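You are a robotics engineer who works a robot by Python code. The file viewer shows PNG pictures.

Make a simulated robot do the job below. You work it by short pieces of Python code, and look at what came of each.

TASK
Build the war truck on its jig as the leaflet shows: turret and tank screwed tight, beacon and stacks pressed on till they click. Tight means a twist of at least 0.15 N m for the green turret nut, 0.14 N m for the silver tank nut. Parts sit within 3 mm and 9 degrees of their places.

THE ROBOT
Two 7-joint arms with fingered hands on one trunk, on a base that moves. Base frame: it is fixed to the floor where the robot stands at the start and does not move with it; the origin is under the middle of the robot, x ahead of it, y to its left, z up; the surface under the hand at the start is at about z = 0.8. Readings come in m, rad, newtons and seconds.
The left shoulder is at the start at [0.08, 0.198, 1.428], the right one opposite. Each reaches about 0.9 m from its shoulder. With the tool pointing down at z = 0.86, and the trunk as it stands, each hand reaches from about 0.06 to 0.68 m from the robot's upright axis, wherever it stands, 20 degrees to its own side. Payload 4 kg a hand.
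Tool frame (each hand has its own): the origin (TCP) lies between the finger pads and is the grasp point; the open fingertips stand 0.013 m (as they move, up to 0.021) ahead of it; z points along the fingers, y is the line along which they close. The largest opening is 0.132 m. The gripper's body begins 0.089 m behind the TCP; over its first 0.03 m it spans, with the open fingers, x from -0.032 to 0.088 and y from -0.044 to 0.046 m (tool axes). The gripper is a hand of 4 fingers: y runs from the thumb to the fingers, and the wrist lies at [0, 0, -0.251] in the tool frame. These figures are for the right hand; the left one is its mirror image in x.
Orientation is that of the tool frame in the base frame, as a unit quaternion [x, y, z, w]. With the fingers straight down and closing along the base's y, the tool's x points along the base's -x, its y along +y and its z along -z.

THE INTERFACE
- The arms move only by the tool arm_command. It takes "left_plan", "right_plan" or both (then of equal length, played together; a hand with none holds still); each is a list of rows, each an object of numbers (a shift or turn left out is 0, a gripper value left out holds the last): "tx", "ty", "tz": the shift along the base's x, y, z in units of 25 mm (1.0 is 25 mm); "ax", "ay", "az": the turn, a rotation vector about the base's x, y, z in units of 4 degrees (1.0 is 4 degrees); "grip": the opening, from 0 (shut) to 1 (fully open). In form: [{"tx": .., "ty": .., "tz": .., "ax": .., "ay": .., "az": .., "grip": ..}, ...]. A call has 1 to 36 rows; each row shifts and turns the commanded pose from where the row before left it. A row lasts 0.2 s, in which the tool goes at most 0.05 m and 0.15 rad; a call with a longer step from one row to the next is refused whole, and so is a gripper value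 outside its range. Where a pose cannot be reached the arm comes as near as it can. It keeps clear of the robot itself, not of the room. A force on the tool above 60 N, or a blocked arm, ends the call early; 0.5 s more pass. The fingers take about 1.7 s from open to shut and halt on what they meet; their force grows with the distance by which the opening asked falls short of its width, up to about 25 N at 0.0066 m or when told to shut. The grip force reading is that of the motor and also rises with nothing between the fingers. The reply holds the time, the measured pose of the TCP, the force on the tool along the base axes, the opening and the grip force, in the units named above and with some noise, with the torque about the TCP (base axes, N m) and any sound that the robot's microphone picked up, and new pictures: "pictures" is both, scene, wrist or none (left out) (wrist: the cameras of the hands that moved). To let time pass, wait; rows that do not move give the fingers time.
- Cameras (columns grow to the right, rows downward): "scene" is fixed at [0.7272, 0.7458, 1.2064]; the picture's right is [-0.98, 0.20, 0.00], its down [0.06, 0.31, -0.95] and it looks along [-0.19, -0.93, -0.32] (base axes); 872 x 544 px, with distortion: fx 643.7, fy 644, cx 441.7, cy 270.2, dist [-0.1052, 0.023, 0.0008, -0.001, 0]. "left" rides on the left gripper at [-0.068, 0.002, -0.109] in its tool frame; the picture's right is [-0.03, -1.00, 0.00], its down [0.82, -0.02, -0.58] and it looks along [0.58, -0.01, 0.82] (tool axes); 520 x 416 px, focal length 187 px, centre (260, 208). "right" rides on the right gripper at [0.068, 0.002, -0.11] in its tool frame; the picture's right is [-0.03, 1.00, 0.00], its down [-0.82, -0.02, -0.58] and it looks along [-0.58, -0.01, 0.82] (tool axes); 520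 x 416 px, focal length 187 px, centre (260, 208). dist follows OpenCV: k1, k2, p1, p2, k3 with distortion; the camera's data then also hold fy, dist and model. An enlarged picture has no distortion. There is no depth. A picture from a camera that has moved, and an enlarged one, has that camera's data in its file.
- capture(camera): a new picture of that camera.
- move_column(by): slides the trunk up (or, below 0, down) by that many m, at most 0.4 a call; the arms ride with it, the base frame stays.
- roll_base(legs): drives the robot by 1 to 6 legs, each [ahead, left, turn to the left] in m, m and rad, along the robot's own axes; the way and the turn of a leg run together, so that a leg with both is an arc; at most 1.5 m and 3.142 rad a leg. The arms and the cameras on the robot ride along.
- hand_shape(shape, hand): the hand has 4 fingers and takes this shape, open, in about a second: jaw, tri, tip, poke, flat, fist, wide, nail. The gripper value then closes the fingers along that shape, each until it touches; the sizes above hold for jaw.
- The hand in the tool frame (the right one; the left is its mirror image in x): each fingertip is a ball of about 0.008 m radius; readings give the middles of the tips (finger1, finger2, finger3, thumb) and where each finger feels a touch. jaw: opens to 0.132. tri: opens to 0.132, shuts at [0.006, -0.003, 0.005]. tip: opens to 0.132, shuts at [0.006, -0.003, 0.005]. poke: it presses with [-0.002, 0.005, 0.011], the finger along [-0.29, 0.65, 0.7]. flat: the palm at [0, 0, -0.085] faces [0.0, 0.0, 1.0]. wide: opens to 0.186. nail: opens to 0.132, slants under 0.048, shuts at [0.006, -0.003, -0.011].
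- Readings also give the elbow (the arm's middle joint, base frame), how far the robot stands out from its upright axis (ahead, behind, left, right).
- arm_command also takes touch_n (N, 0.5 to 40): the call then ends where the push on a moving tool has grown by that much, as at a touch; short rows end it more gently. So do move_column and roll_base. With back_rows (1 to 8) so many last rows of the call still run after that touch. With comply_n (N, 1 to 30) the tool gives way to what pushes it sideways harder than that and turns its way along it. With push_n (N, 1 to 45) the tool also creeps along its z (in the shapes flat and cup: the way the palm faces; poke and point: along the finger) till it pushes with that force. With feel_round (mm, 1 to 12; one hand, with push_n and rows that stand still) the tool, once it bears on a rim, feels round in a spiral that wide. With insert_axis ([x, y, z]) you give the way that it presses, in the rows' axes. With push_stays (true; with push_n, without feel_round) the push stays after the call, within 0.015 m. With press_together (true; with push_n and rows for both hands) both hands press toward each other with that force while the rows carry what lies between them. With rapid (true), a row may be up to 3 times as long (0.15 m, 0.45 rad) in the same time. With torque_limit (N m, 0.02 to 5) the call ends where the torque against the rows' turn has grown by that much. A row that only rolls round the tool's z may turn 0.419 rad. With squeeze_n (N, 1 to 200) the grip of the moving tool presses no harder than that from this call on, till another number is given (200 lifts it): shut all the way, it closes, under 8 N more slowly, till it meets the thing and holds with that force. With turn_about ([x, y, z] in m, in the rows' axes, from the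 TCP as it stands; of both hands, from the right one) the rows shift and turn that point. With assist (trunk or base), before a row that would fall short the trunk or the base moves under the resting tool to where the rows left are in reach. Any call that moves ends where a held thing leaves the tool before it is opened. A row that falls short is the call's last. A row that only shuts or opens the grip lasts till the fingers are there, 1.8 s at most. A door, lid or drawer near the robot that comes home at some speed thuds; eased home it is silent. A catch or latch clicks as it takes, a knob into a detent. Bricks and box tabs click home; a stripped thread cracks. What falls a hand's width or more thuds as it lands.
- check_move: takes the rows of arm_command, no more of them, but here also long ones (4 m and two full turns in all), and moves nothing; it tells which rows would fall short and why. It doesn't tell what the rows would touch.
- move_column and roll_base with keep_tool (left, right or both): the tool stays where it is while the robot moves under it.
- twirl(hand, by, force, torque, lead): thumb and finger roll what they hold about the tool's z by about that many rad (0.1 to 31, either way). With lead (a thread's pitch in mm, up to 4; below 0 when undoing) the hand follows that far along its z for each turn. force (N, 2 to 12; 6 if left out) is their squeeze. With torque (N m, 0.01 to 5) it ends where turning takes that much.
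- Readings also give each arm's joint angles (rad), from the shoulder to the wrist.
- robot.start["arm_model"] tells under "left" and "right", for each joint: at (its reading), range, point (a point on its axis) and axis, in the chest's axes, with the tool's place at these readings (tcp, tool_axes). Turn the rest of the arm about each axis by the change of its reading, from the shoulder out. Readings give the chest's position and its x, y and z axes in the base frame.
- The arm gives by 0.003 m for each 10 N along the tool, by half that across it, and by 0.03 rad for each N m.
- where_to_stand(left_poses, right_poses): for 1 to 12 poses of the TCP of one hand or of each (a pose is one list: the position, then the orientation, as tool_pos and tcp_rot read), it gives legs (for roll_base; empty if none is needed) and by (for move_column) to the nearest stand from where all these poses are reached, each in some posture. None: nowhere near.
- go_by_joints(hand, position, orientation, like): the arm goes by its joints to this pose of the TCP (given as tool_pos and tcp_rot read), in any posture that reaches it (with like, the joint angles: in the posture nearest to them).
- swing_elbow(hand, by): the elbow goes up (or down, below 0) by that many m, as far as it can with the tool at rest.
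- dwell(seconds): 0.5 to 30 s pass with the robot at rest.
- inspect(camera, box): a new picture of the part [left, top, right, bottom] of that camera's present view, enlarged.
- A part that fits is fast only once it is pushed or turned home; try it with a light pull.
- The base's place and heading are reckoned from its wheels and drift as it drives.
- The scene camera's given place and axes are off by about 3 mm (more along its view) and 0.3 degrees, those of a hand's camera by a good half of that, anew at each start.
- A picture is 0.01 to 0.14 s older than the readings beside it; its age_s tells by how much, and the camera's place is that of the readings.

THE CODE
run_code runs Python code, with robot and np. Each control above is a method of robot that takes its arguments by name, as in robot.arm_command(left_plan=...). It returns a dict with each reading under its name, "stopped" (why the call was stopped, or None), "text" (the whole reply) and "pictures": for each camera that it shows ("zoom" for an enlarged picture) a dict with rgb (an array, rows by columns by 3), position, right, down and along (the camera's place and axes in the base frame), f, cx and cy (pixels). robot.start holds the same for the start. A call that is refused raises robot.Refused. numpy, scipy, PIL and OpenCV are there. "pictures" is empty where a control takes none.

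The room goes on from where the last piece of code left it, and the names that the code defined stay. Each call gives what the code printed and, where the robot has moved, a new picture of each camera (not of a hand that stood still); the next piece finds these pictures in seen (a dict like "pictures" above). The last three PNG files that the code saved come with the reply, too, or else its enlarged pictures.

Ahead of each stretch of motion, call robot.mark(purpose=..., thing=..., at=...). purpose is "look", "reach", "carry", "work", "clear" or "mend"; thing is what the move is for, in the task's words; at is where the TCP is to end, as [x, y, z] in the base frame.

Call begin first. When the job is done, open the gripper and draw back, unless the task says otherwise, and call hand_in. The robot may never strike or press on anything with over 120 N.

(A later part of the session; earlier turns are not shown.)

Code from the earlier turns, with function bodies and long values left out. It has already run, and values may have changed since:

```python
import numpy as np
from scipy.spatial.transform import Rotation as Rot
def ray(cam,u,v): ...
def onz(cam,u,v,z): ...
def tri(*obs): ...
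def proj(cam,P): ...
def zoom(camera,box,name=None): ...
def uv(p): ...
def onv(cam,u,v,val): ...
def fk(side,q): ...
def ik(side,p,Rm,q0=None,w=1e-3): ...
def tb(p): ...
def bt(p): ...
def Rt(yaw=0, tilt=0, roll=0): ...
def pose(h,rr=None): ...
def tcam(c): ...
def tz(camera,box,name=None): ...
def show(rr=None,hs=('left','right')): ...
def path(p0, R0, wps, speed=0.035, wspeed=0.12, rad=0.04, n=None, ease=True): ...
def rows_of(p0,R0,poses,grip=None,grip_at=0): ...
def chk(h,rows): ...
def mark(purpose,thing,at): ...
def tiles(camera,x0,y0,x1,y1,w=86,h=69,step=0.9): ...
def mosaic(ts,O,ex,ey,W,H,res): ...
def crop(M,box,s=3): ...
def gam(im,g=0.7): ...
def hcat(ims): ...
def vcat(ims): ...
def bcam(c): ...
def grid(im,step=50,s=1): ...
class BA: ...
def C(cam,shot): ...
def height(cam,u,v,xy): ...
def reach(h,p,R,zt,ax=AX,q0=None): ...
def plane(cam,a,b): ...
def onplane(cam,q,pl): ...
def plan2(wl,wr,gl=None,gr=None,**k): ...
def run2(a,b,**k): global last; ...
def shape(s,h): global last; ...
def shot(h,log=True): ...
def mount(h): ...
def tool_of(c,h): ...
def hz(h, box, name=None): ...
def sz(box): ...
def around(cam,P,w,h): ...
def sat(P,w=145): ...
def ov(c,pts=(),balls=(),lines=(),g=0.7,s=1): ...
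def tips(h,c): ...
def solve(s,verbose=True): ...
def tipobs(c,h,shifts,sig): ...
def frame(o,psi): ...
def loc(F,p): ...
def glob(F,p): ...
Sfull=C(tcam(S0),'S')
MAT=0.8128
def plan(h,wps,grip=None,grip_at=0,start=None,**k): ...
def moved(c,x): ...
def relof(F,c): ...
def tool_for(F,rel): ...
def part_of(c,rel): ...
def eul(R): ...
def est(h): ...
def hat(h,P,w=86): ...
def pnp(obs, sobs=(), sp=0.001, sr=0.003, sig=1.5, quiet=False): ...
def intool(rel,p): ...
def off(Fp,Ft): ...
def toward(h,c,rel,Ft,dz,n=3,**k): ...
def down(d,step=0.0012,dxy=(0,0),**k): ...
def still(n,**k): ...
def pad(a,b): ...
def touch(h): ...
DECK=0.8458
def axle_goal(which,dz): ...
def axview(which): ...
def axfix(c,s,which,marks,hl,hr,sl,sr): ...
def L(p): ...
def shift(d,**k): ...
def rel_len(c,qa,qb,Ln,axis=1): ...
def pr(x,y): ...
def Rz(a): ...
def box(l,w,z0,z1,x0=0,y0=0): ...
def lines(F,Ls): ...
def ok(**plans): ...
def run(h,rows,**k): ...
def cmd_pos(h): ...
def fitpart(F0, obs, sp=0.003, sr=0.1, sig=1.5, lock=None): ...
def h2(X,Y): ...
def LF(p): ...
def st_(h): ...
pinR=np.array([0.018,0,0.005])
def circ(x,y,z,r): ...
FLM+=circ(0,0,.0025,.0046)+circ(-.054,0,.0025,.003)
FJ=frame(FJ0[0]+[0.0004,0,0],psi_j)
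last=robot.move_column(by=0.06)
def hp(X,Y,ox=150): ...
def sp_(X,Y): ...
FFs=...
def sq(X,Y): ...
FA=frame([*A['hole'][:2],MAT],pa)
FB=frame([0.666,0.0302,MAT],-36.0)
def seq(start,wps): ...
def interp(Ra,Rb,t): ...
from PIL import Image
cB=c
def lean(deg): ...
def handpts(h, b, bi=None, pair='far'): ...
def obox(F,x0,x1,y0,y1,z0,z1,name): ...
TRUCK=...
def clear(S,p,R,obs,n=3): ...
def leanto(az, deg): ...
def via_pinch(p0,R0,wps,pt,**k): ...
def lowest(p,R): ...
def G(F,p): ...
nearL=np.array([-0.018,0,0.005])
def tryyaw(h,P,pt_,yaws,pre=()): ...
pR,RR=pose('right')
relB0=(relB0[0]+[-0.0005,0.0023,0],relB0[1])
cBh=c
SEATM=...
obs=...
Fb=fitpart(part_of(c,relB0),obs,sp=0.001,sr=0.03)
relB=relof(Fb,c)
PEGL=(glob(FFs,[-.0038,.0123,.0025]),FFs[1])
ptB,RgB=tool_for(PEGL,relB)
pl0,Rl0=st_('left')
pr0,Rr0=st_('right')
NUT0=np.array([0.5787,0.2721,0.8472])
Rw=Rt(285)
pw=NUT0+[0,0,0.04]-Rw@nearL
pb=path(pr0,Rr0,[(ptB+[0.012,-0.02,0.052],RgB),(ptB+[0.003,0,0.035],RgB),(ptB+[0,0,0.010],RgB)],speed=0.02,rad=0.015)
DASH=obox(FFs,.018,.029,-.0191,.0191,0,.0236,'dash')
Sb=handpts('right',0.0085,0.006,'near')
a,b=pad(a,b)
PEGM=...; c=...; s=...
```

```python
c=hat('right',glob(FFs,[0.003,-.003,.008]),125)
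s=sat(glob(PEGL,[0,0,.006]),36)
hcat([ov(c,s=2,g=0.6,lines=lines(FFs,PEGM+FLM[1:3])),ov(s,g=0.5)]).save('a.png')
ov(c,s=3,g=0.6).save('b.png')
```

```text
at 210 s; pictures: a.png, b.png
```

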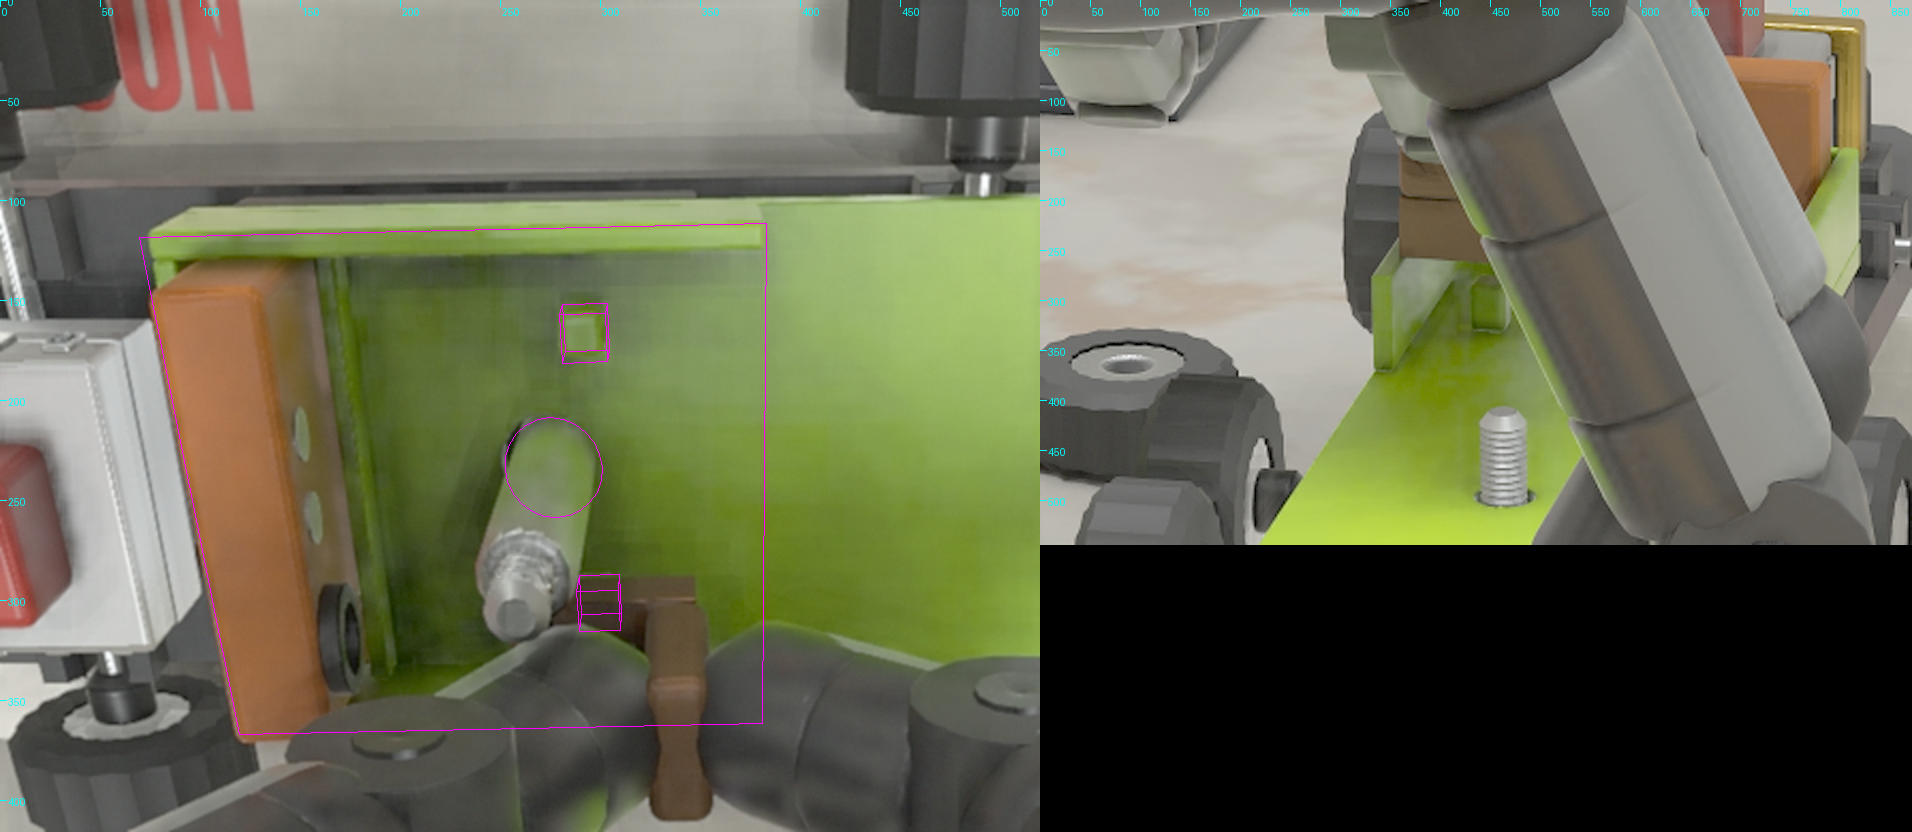

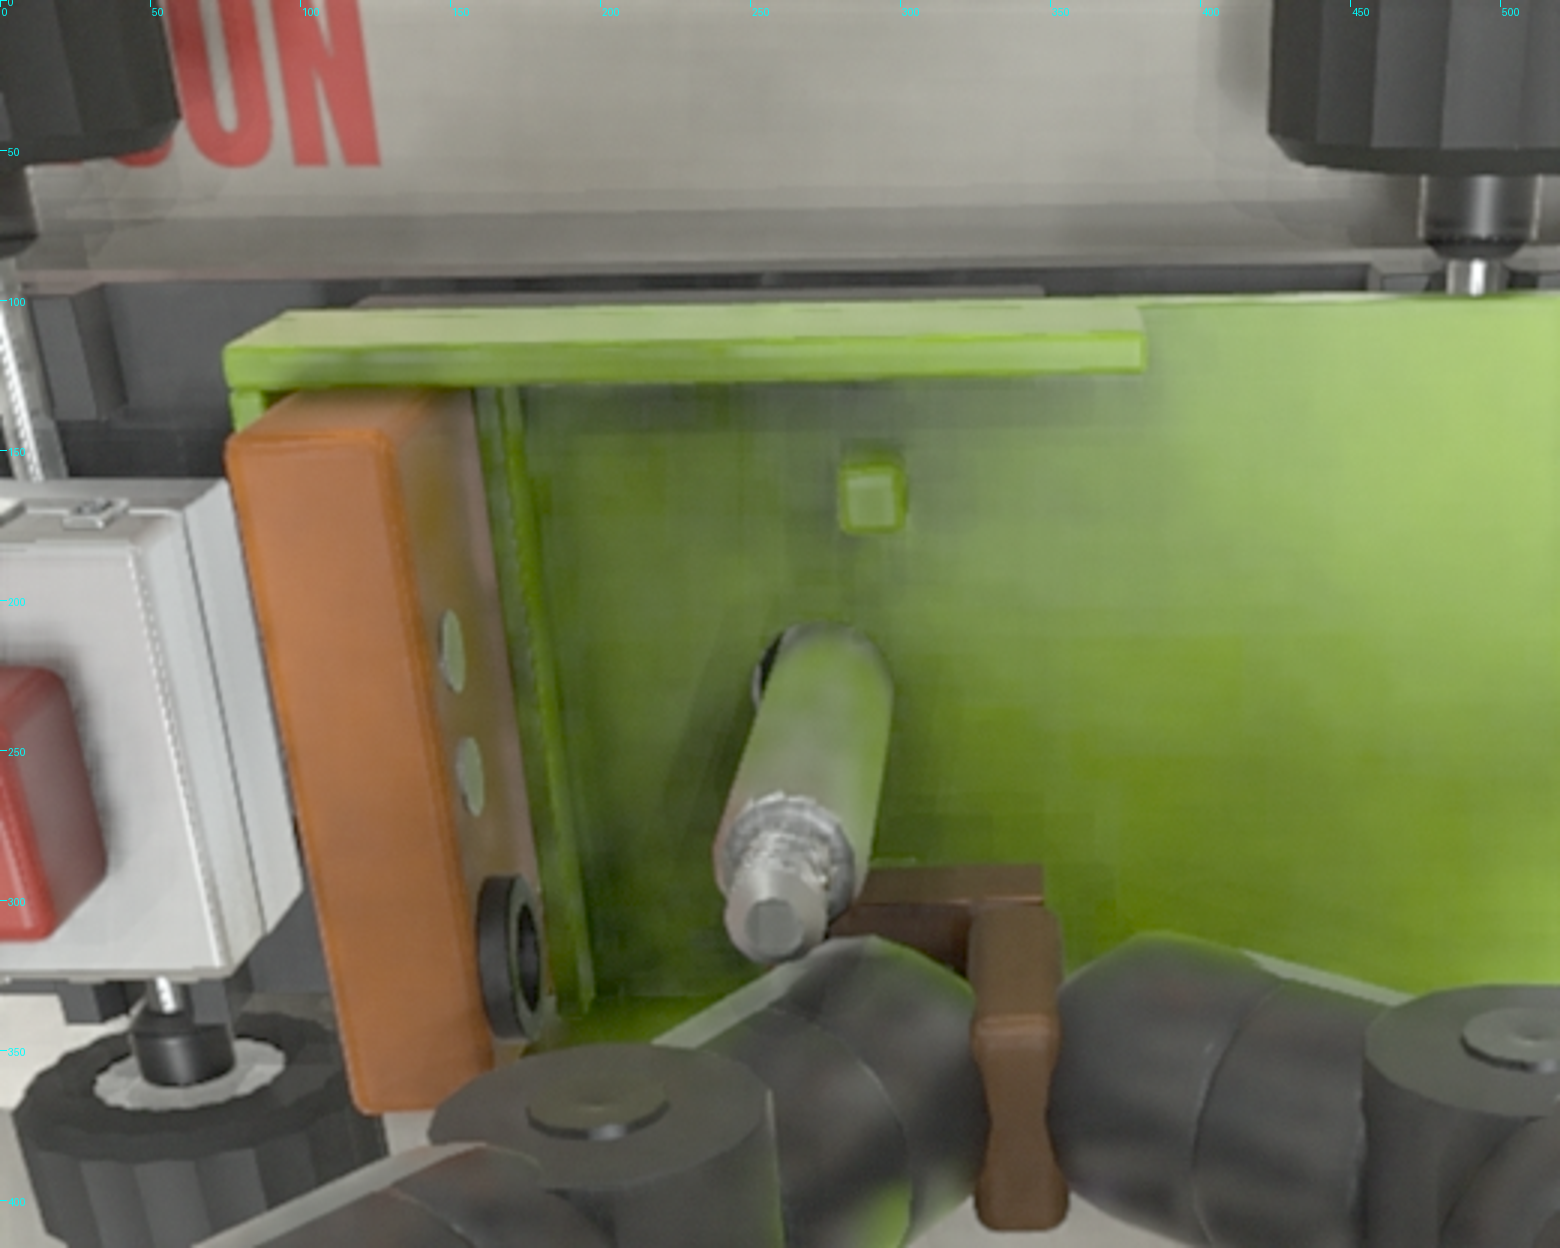

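```python
fl=[(G(FFs,(31.2,-21.8,12.7)),(75,115.5)),(G(FFs,(-19.3,-21.8,12.7)),(381,110.5)),(G(FFs,(-3.8,-12.3,7)),(290.5,166.5)),(G(FFs,(-5.7,10.4,2.5)),(306,287)),(G(FFs,(31.2,-21.8,2.5)),(95,104))]
x=pnp([(c,fl)],sp=0.001,sr=0.003);cm=moved(c,x)
obs=[(cm,(-7.65,-6.1,0),None,(347.3,288.3)),(cm,(-7.65,-6.1,6.2),None,(347.7,301)),(cm,(8.95,-6.1,0),(-7.65,-6.1,0),(292,289.3)),(cm,(-3.7,6.1,25.8),(-8.5,6.1,25.8),(340,410.5)),(cm,(-3.7,6.1,25.8),(-3.7,-6.1,25.8),(325,398)),(cm,(-8.5,6.1,25.8),(-8.5,-6.1,25.8),(356,398)),
(s,(-7.65,6.1,0),None,(359.5,256)),(s,(-7.65,6.1,6.2),None,(359,196)),(s,(-7.65,6.1,0),(-7.65,-6.1,0),(445,261))]
Fq=fitpart(part_of(cm,relB),obs,sp=0.0008,sr=0.02);off(Fq,PEGL);off(part_of(cm,relB),PEGL)
for p,q in[((-19.5,21.8,2.5),(334,371)),((-19.5,21.8,12.7),(332,275)),((-5.8,14.3,2.5),(432,330)),((-5.8,10.3,2.5),(464,331))]: print(proj(s,G(FFs,p)).round(1),q)
print(proj(cm,G(FJ,(-30.1,0,50.4))),(256.5,309),loc(FFs,onz(cm,256.5,309,DECK+.0504))*1000)
Image.new('RGB',(8,8)).save('a.png')
```

```text
pnp [ 0.   0.3  1.7 -0.9  0.8  3.8] res [-0.8  0.3  0.2 -0.5  1.3  0.2  2.9 -2.4 -4.5  2.8]
fit res [ 0.3  0.5  0.2 -1.  -0.5 -1.  -0.8  1.   0.2 -1.7  0.6  3.6  0.6]
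part vs place: mm [-1.9   1.42 11.14] deg [ 0.86 -0.09 -0.03]
part vs place: mm [-1.95  0.44 11.99] deg [-0.18 -0.08  0.34]
[330.9 371.2] (334, 371)
[329.2 281.2] (332, 275)
[426.7 332.1] (432, 330)
[462.9 334.3] (464, 331)
[258.4453 304.4435] (256.5, 309) [ 0.2416  0.2234 43.416 ]
at 210 s; pictures: a.png
```

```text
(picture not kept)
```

```python
relB=relof(Fq,cm)
def nudge(h,c,Fp,F,d,rv=(0,0,0),n=2):
    # move the held part by d (in axes of F), turning it by rv (deg, axes of F) about its own origin
    Rr=Rot.from_rotvec(F[1]@np.radians(rv)).as_matrix();p1=Fp[0]+F[1]@np.array(d)+Rr@(c['tp']-Fp[0])
    return rows_of(c['tp'],c['tR'],path(c['tp'],c['tR'],[(p1,Rr@c['tR'])],n=n,ease=False))
run('right',nudge('right',cm,Fq,PEGL,[.0019,-.0013,-.0045],(-3.4,0,0),3),touch_n=2.5);touch('right')
c=hat('right',glob(FFs,[0.003,-.003,.008]),125)
s=sat(glob(PEGL,[0,0,.006]),36)
off(part_of(moved(c,x),relB),PEGL)
hcat([ov(c,s=3,g=0.6),ov(s,g=0.5)]).save('a.png')
```

```text
t 210.9 stopped: stopped in row 3 (right hand): the force on the tool changed by as much as was asked; the commanded pose now lies on the row's line, as far along as the tool got
right [0.6278 0.0448 0.8923] yaw,pitch,roll [2.1 2.  0.3] F [-0.  -0.8 -0.4] M [ 0.01  0.02 -0.02] w 0.0 gf 8.4 q [-0.47 -0.16  1.14  0.78  2.36  2.24  1.21]
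["right joints allow a turn about the tool's z of: [1.92, -4.363]", "stopped in row 3 (right hand): the force on the tool changed by as much as was asked; the commanded pose now lies on the row's line, as far along as the tool got"]
[[0.0175, 0.0095, 0.0055], [-0.0173, 0.0048, 0.0052], [-0.0178, -0.0066, 0.0048], [0.0176, -0.0068, 0.0048]] ['right_touch: [[0.018, 0.0038, 0.0048], -, -, [0.0169, -0.0019, 0.0056]]']
part vs place: mm [-1.72  1.38 10.46] deg [-0.74  0.   -0.11]
at 211 s; pictures: scene
```

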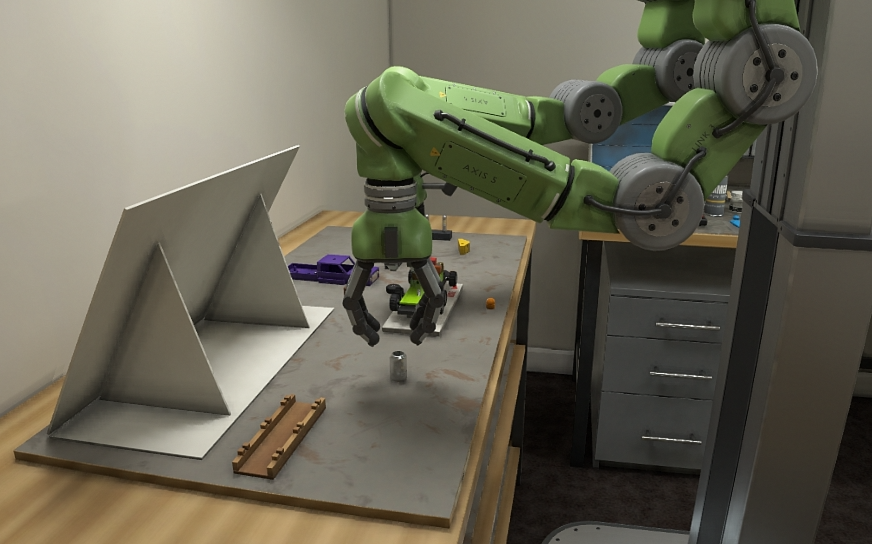

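```python
hcat([ov(c,s=3,g=0.6),ov(s,g=0.5)]).resize((1824,936)).save('b.png')
print(last['text'])
```

```text
time: 210.9
left_tool_pos: [0.6419, 0.0466, 0.8915]
left_tcp_rot: [0.751, 0.661, -0.001, -0.001]
left_wrist_force: [0.4, -0.2, 0.1]
left_moment: [0.02, 0.02, 0.01]
left_gripper_width: 0.0339
left_grip_force: 0.0
left_shape: tip
left_fingertips: [[-0.0184, 0.0256, 0.0053], [0.0183, 0.0265, 0.0053], [0.0179, -0.0263, 0.0051], [-0.0177, -0.0253, 0.0063]]
left_joint angles: [0.157, -0.337, 0.738, 1.59, 2.044, 2.641, 2.152]
left_elbow: [0.3559, 0.1152, 1.0512]
right_tool_pos: [0.5963, -0.2014, 0.8923]
right_tcp_rot: [0.179, 0.984, 0.006, -0.017]
right_wrist_force: [-0.3, -0.7, -0.4]
right_moment: [0.02, 0.01, -0.02]
right_gripper_width: 0.0
right_grip_force: 8.4
right_shape: jaw
right_fingertips: [[0.0175, 0.0095, 0.0055], [-0.0173, 0.0048, 0.0052], [-0.0178, -0.0066, 0.0048], [0.0176, -0.0068, 0.0048]]
right_touch: [[0.018, 0.0038, 0.0048], -, -, [0.0169, -0.0019, 0.0056]]
right_joint angles: [-0.471, -0.157, 1.136, 0.785, 2.356, 2.243, 1.21]
right_elbow: [0.2921, -0.2283, 1.1221]
right joints allow a turn about the tool's z of: [1.92, -4.363]
trunk travel left (down, up): [-0.761, 0.079]
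robot x, y, heading: [0.1644, -0.024, -0.395]
stands out: [0.527, 0.275, 0.303, 0.288]
chest position: [0.1664, -0.0253, 1.351]
chest axes: [[0.924, -0.3825, -0.0019], [0.3825, 0.924, -0.0005], [0.002, -0.0002, 1.0]]
stopped in row 3 (right hand): the force on the tool changed by as much as was asked; the commanded pose now lies on the row's line, as far along as the tool got
at 211 s; pictures: b.png
```

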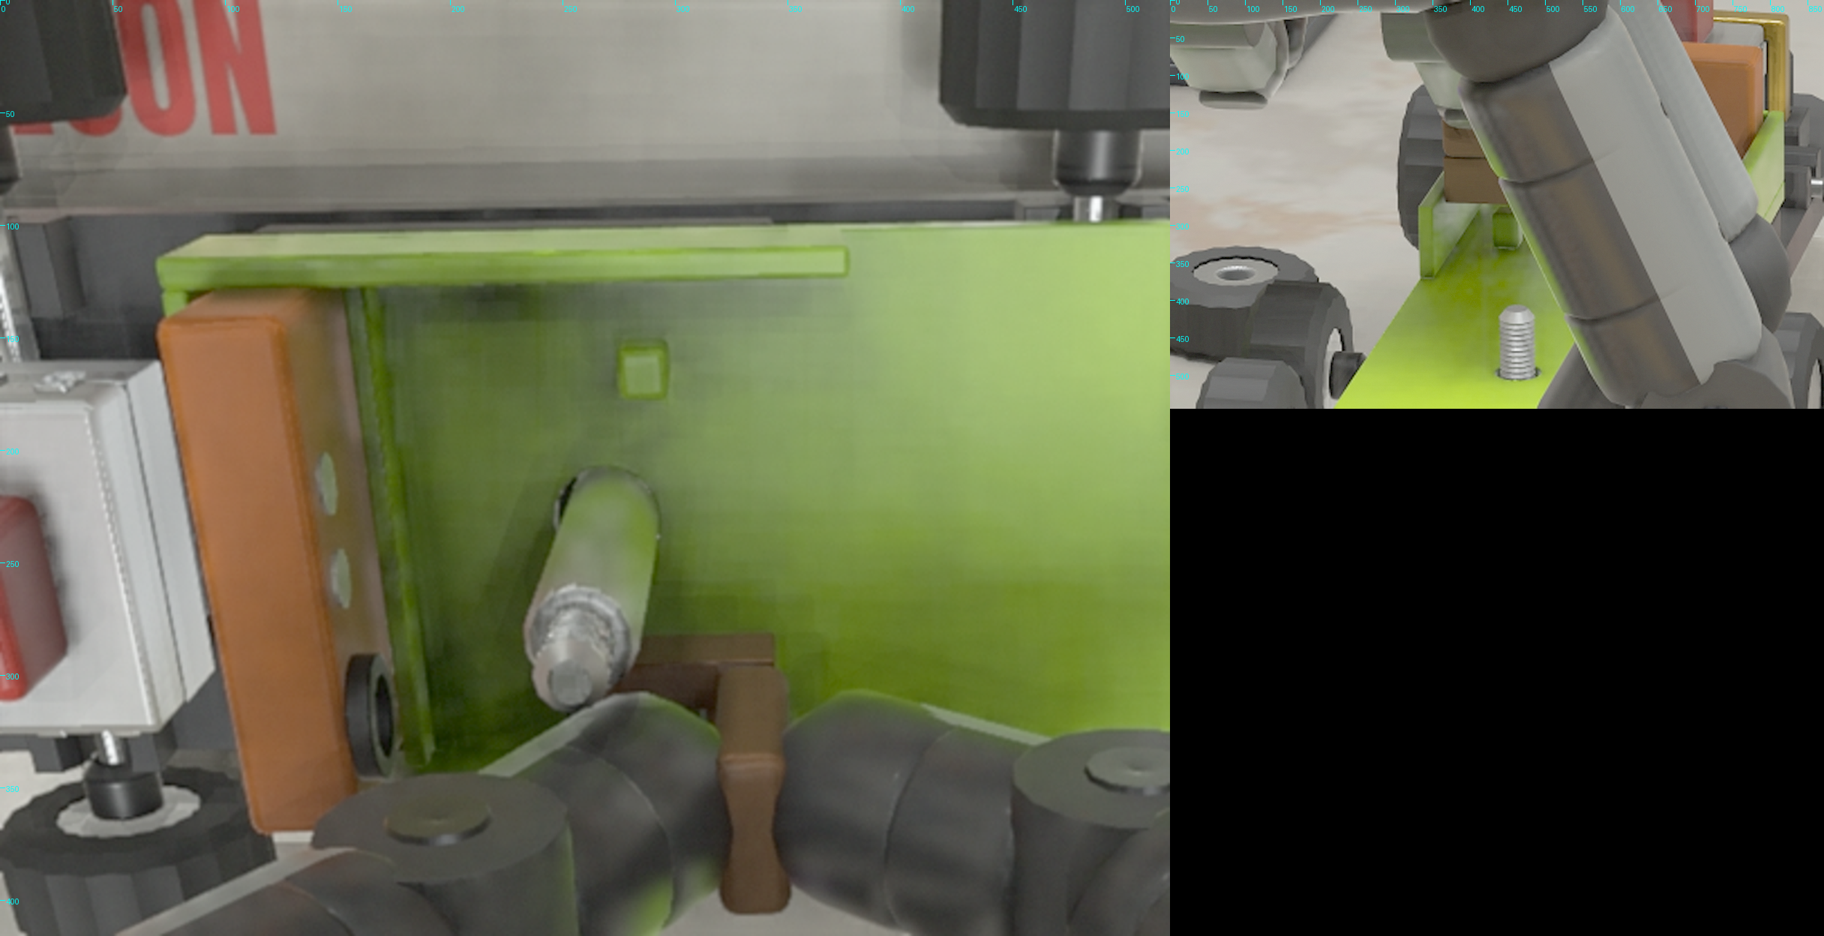

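```python
cm=moved(c,x);Fq=part_of(cm,relB)
run('right',nudge('right',cm,Fq,PEGL,[.00175,-.00135,.0003],(-1.8,0,0),2)+still(1)+down(.0042,.0014),touch_n=2.5);touch('right')
c=hat('right',glob(FFs,[0.003,-.003,.008]),125)
s=sat(glob(PEGL,[0,0,.006]),36)
off(part_of(moved(c,x),relB),PEGL)
ov(c,s=3,g=0.6).save('a.png');ov(s,g=0.5,s=2).crop((500,300,1200,900)).save('b.png')
```

```text
t 212.4 stopped: None
right [0.6257 0.0442 0.889 ] yaw,pitch,roll [2.2 4.2 0.3] F [0.3 0.7 0.2] M [-0.    0.01  0.02] w 0.0 gf 7.9 q [-0.46 -0.12  1.12  0.74  2.36  2.26  1.19]
["right joints allow a turn about the tool's z of: [2.094, -4.363]"]
[[0.0175, 0.0095, 0.0055], [-0.0173, 0.0048, 0.0052], [-0.0178, -0.0066, 0.0048], [0.0176, -0.0068, 0.0048]] ['right_touch: [[0.0184, 0.0043, 0.0047], -, -, [0.0177, -0.0019, 0.0051]]']
part vs place: mm [-0.74 -2.04  7.02] deg [-2.93  0.12 -0.06]
at 212 s; pictures: scene, right, a.png, b.png
```

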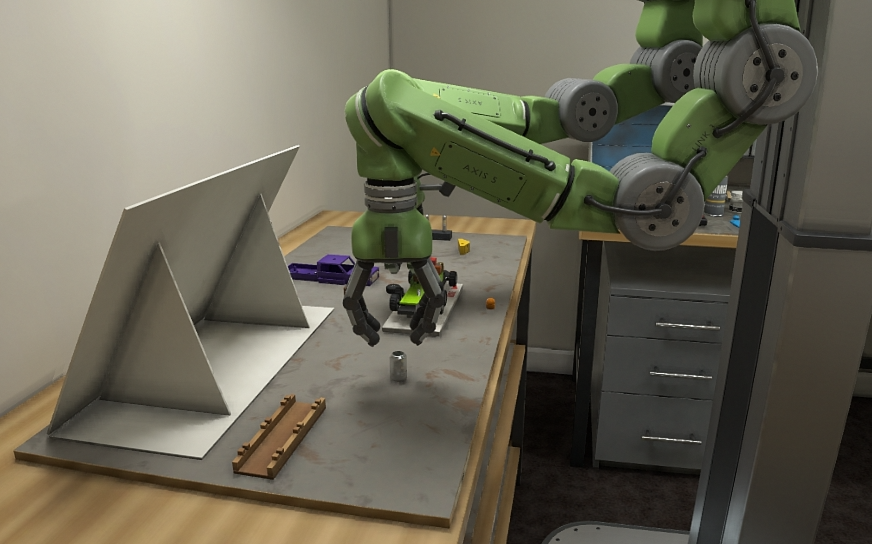

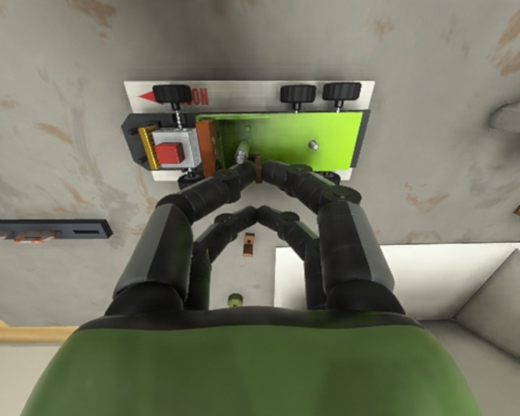

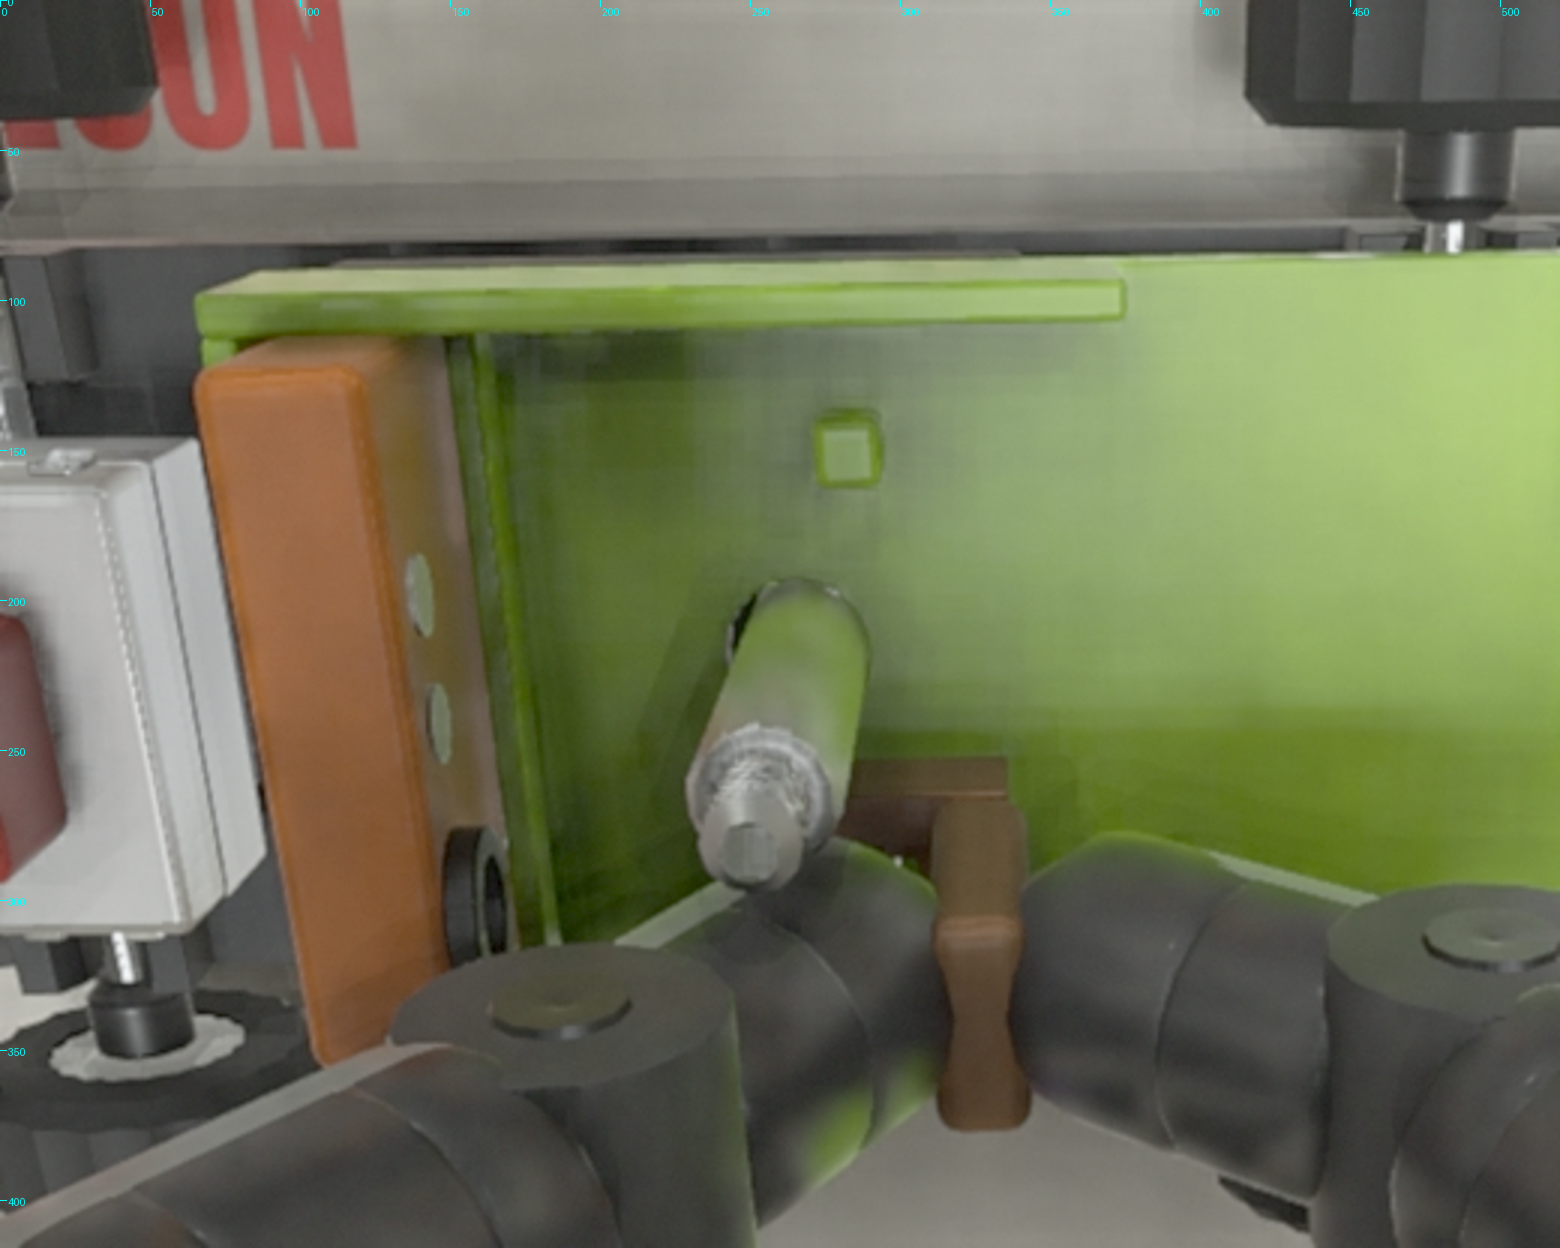

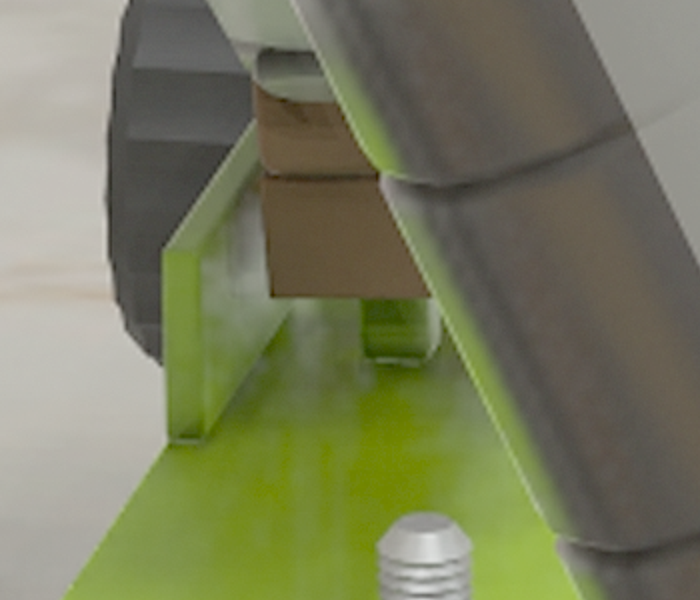

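```python
POSTTOP=G(FFs,(0.1,0,43.4))
fl=[(G(FFs,(31.2,-21.8,12.7)),(65.3,98.3)),(G(FFs,(-19.3,-21.8,12.7)),(375,93)),(G(FFs,(-3.8,-12.3,7)),(282,151)),(POSTTOP,(250,283))]
x=pnp([(c,fl)],sp=0.001,sr=0.003);cm=moved(c,x)
obs=[(cm,(-7.65,-6.1,0),None,(335.3,252.5)),(cm,(-7.65,-6.1,6.2),None,(335.7,265.3)),(cm,(8.95,-6.1,0),(-7.65,-6.1,0),(285,253.5)),(cm,(-3.7,6.1,25.8),(-8.5,6.1,25.8),(327,376.7)),(cm,(-3.7,6.1,25.8),(-3.7,-6.1,25.8),(312.7,365)),(cm,(-8.5,6.1,25.8),(-8.5,-6.1,25.8),(343.5,365)),
(s,(-7.65,6.1,0),None,(386-2.5,298.5)),(s,(-7.65,6.1,6.2),None,(381.5-2.5,238.5))]
Fq=fitpart(part_of(cm,relB),obs,sp=0.0008,sr=0.02);off(Fq,PEGL);off(part_of(cm,relB),PEGL)
print(cmd_pos('right'),c['tp'],pose('right')[0])
Image.new('RGB',(8,8)).save('a.png')
```

```text
pnp [1.4 0.4 1.  0.1 0.4 1.1] res [-0.7  0.7 -0.4 -1.1  2.   0.3 -0.2  0.5]
fit res [ 0.4  1.9  0.2  0.1 -1.6 -0.1 -0.6  0.9  0.5 -1.7  1.4  3.6]
part vs place: mm [-1.02 -1.    6.45] deg [-2.7   0.3  -0.42]
part vs place: mm [-0.94 -0.7   6.21] deg [-2.9   0.18 -0.21]
[0.6264 0.0419 0.889 ] [0.6254 0.044  0.888 ] [0.6257 0.0442 0.889 ]
at 212 s; pictures: scene, a.png
```

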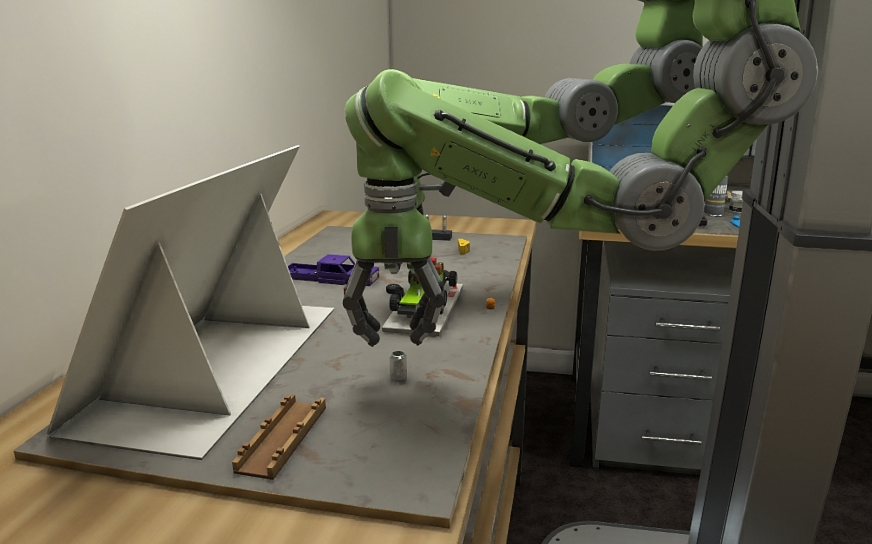

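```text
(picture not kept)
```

```python
relB=relof(Fq,cm)
run('right',[shift(PEGL[1]@np.array([.0009,.0008,0]))]+still(1)+down(.008,.001),touch_n=2.0);touch('right')
c=hat('right',glob(FFs,[0.003,-.003,.008]),125)
s=sat(glob(PEGL,[0,0,.006]),36)
off(part_of(moved(c,x),relB),PEGL)
ov(c,s=3,g=0.6).save('a.png');ov(s,g=0.5,s=2).crop((500,300,1200,900)).save('b.png')
```

```text
t 215.2 stopped: stopped in row 10 (right hand): the force on the tool changed by as much as was asked; the commanded pose now lies on the row's line, as far along as the tool got
right [0.6279 0.0403 0.8818] yaw,pitch,roll [2.1 4.3 0.2] F [-1.3  1.   0.6] M [ 0.01  0.   -0.01] w 0.0 gf 8.6 q [-0.45 -0.12  1.1   0.74  2.37  2.25  1.19]
["right joints allow a turn about the tool's z of: [1.92, -4.363]", "stopped in row 10 (right hand): the force on the tool changed by as much as was asked; the commanded pose now lies on the row's line, as far along as the tool got"]
[[0.0175, 0.0095, 0.0055], [-0.0173, 0.0048, 0.0052], [-0.0178, -0.0066, 0.0048], [0.0176, -0.0068, 0.0048]] ['right_touch: [[0.018, 0.0037, 0.0048], -, -, [0.0182, -0.0023, 0.0054]]']
part vs place: mm [2.21 1.26 0.62] deg [-2.75  0.28 -0.46]
at 215 s; pictures: scene, right, a.png, b.png
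```

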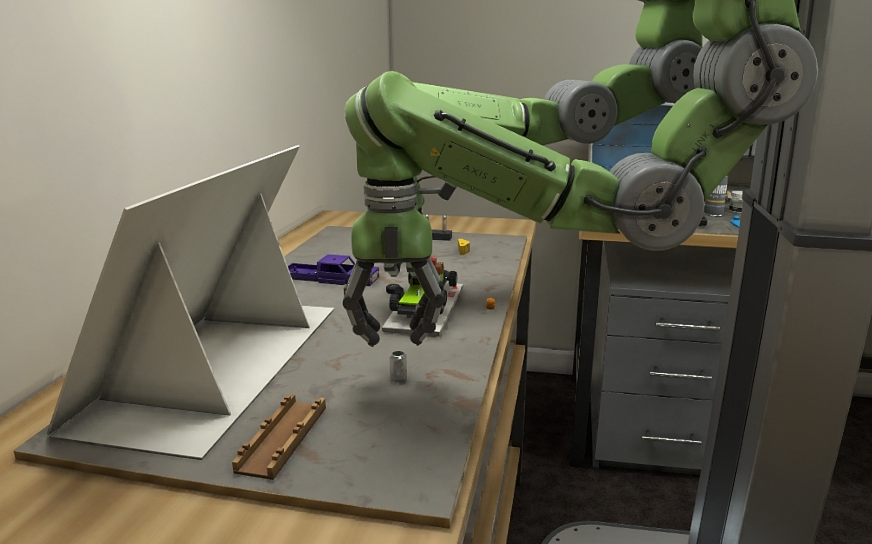

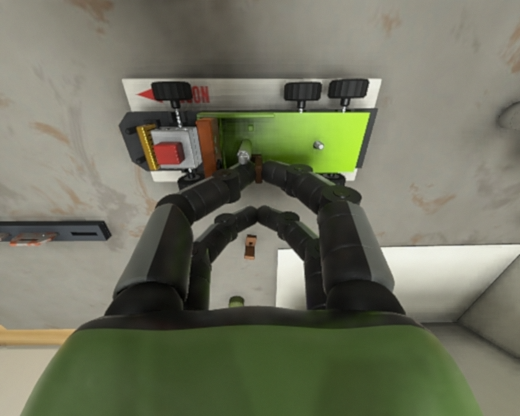

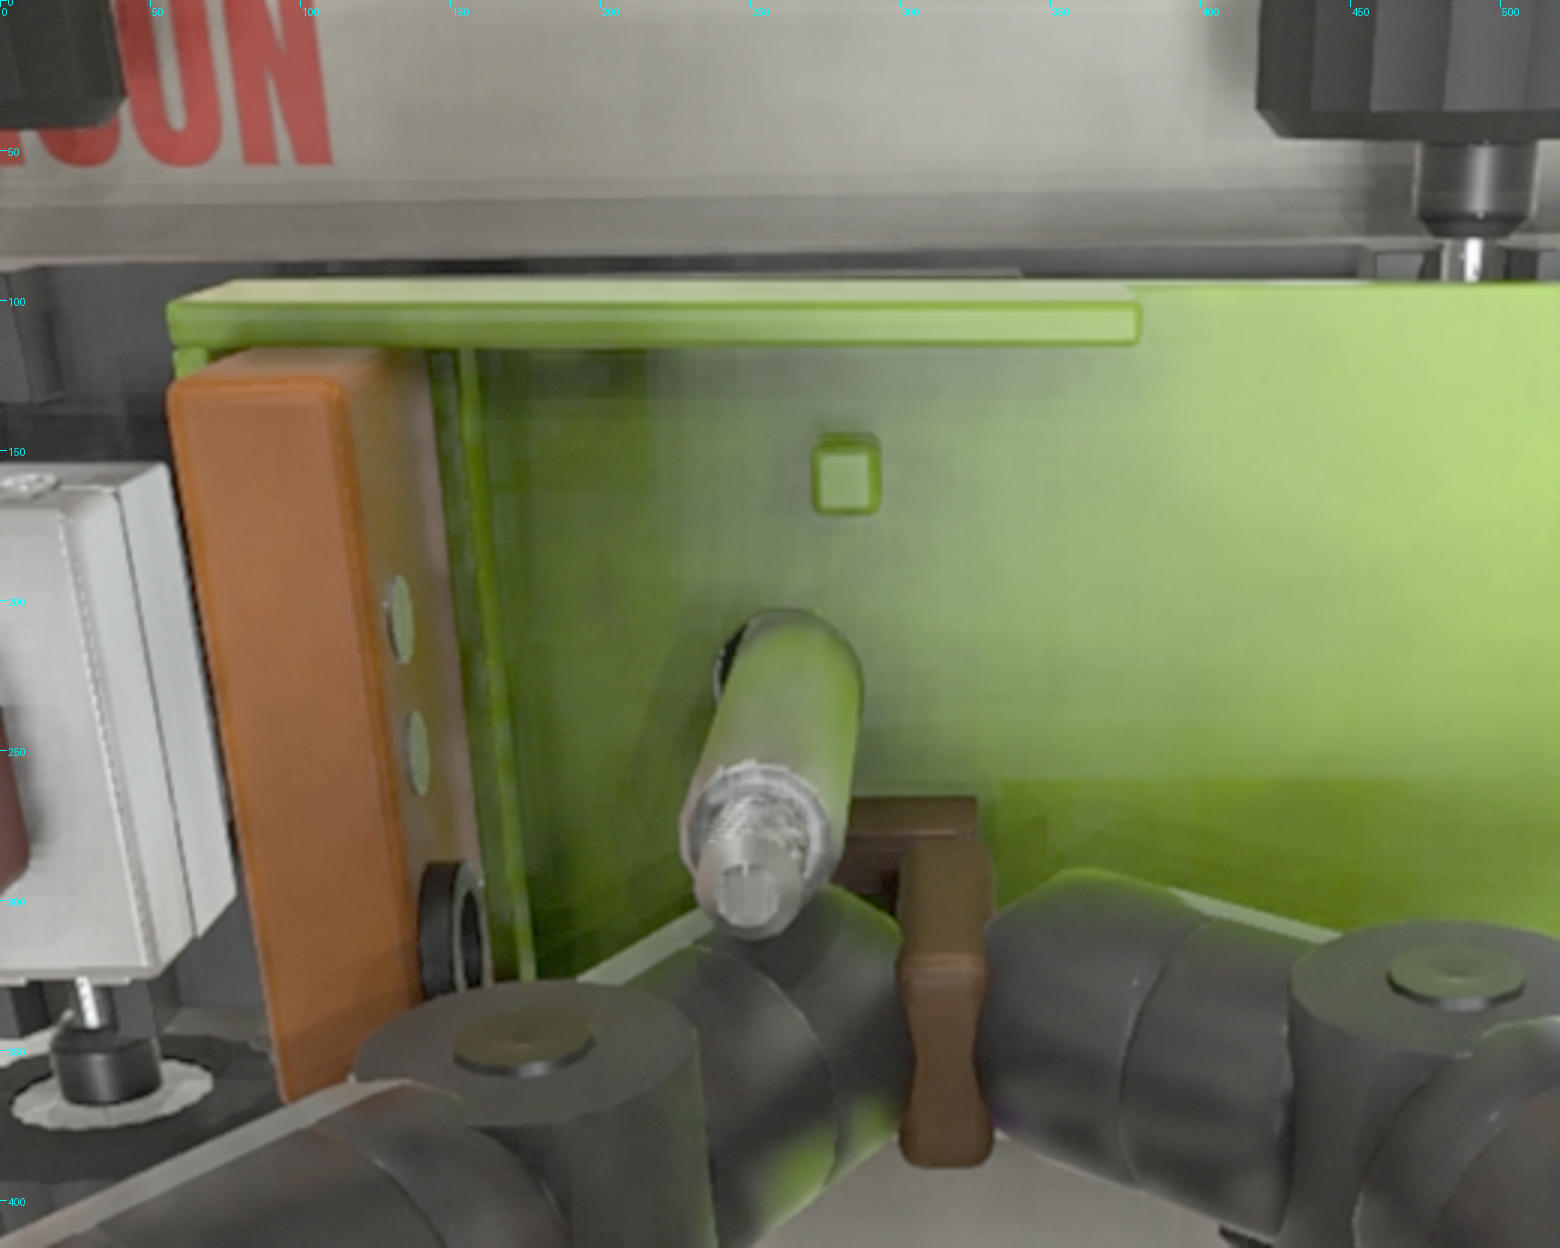

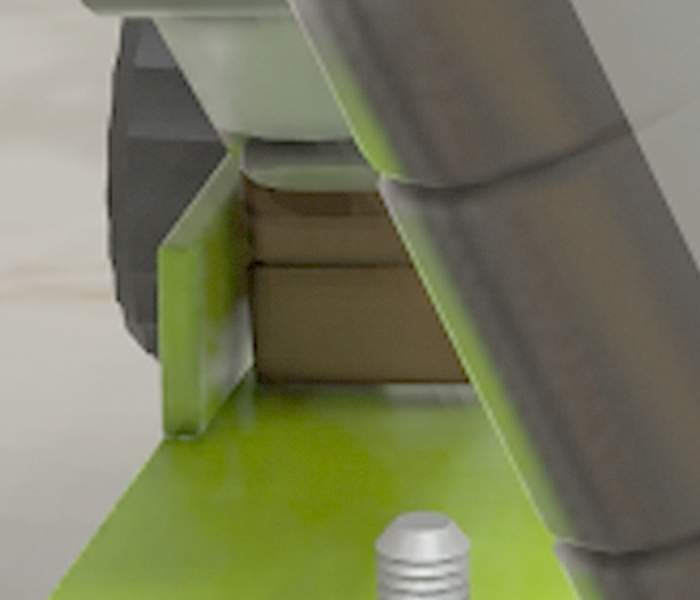

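```python
mark('clear','seat',ptB+[0.005,0,0.04])
run('right',[shift(PEGL[1]@np.array([-.0012,-.0005,-.0003]))]+[dict(grip=0.09)]+still(1));touch('right')
c=hat('right',glob(FFs,[0.003,-.003,.008]),125)
s=sat(glob(PEGL,[0,0,.006]),36)
ov(c,s=2,g=0.6,lines=lines(PEGL,SEATM)).save('a.png');ov(s,g=0.5,s=2,lines=lines(PEGL,SEATM)).crop((500,300,1200,900)).save('b.png')
```

```text
t 216.7 stopped: None
right [0.6267 0.0432 0.8808] yaw,pitch,roll [2.2 4.1 0.3] F [-0.4 -0.1  0. ] M [ 0.01 -0.03  0.01] w 0.011 gf 0.1 q [-0.46 -0.11  1.09  0.75  2.38  2.24  1.2 ]
["right joints allow a turn about the tool's z of: [1.92, -4.363]"]
[[0.0182, 0.0137, 0.0053], [-0.0183, 0.013, 0.0053], [-0.0184, -0.0128, 0.0047], [0.0193, -0.014, 0.0054]] []
at 217 s; pictures: scene, right, a.png, b.png
```

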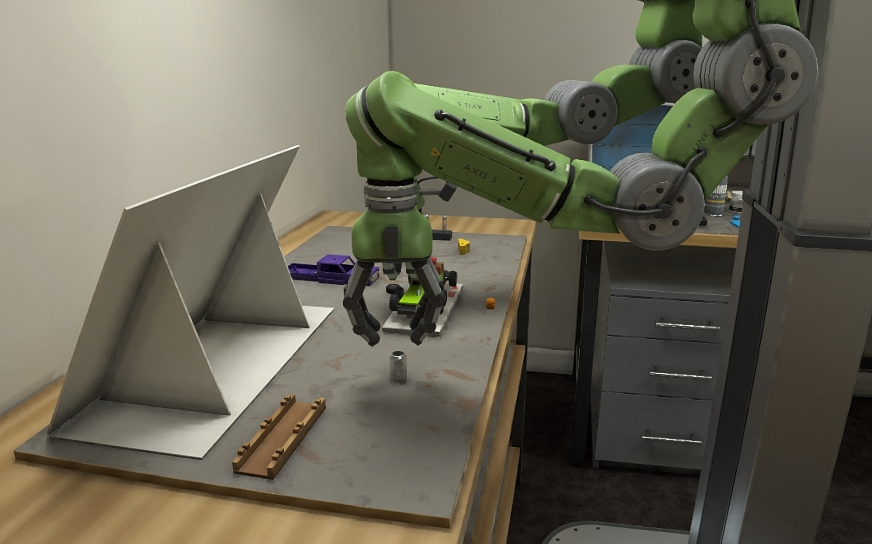

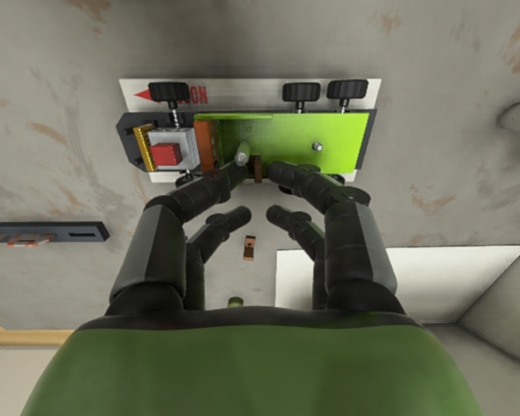

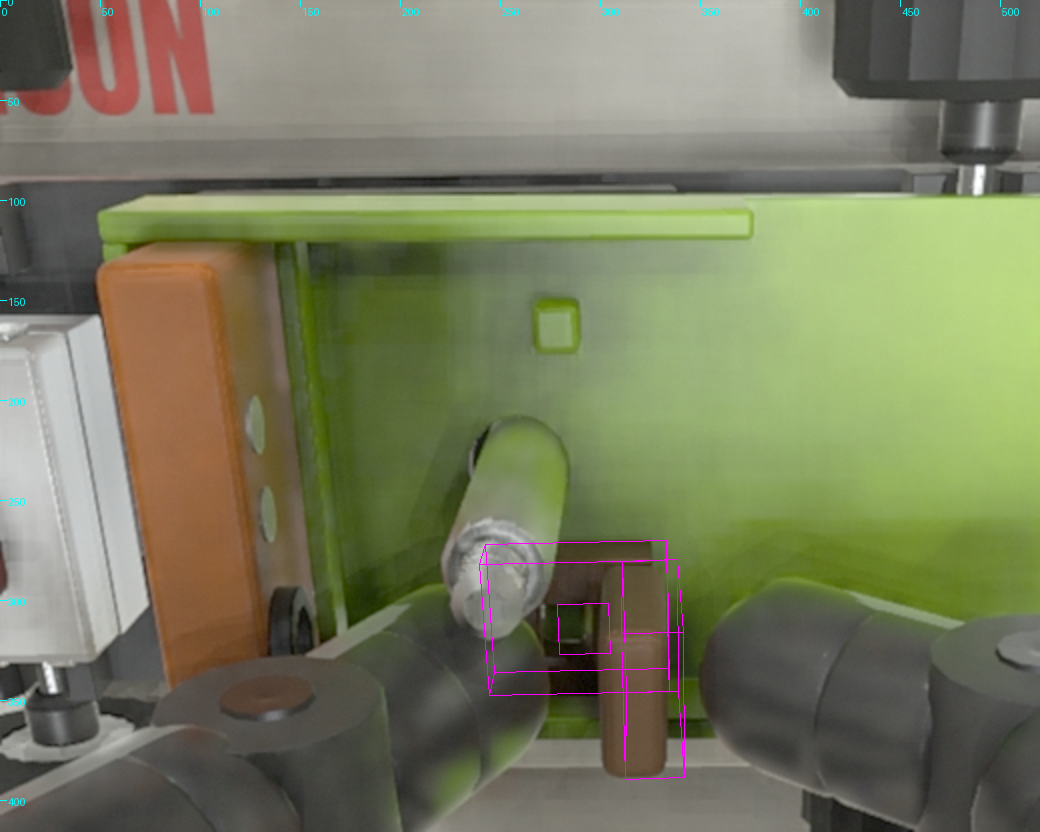

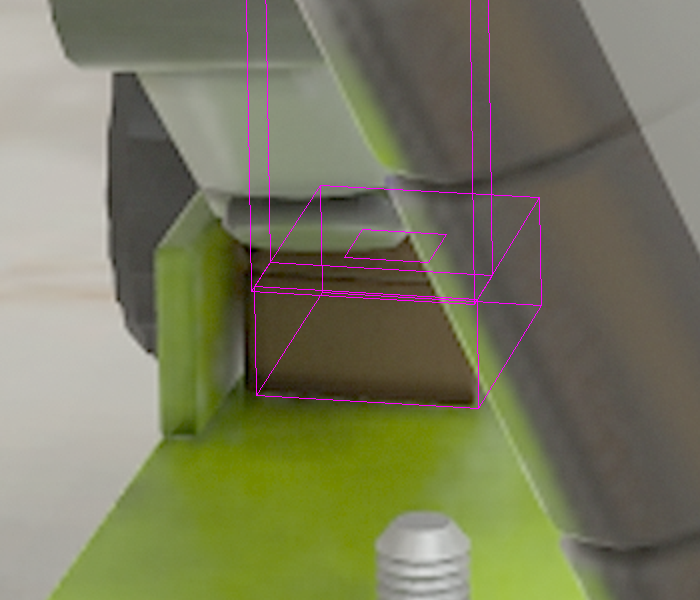

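```python
print(onplane(Sfull,(298.5,146),(np.array([0,.067,0]),np.array([0,1.,0]))), onz(Sfull,333,309,MAT+.004), onplane(Sfull,(124,209),(np.array([0,.47,0]),np.array([0,1.,0]))))
print(Sfull['position'])
pinA=glob(FA,[-.0061,-.0024,.0218]);RA=Rt(82.6);pA=pinA-RA@pinR
q,e,pts=reach('right',pA,RA,1.351,q0=np.array(last['right_joint angles']));print(pA,q.round(2),e,pts.round(3))
p0,R0=st_('right')
print(robot.check_move(right_plan=rows_of(p0,R0,[(p0+[.005,0,.04],R0),(pA+[0,0,.04],RA),(pA,RA)]))['text'][:200])
sz([330,60,480,260]);Image.fromarray(sz([320,50,520,175])['rgb']).save('a.png')
```

```text
[0.7855 0.067  1.0739] [0.7404 0.0777 0.8168] [0.7867 0.47   1.0704]
[0.3754 0.976  1.2049]
[0.7352 0.052  0.8396] [-0.4   0.42  0.66  0.4   2.58  1.79 -0.03] 1.3320909097817448e-06 [[ 0.238 -0.155  1.452]
 [ 0.238 -0.155  1.351]
 [ 0.302 -0.128  1.198]
 [ 0.455 -0.064  1.152]
 [ 0.542 -0.028  1.108]
 [ 0.733  0.052  1.091]
 [ 0.733  0.052  1.021]]
every row is in reach
right fingertips at the last pose, as now bent (base frame): [[0.677, -0.245, 0.835], [0.696, -0.214, 0.834], [0.719, -0.227, 0.835], [0.701, -0.26, 0.834]]
at 217 s; pictures: scene, a.png
```

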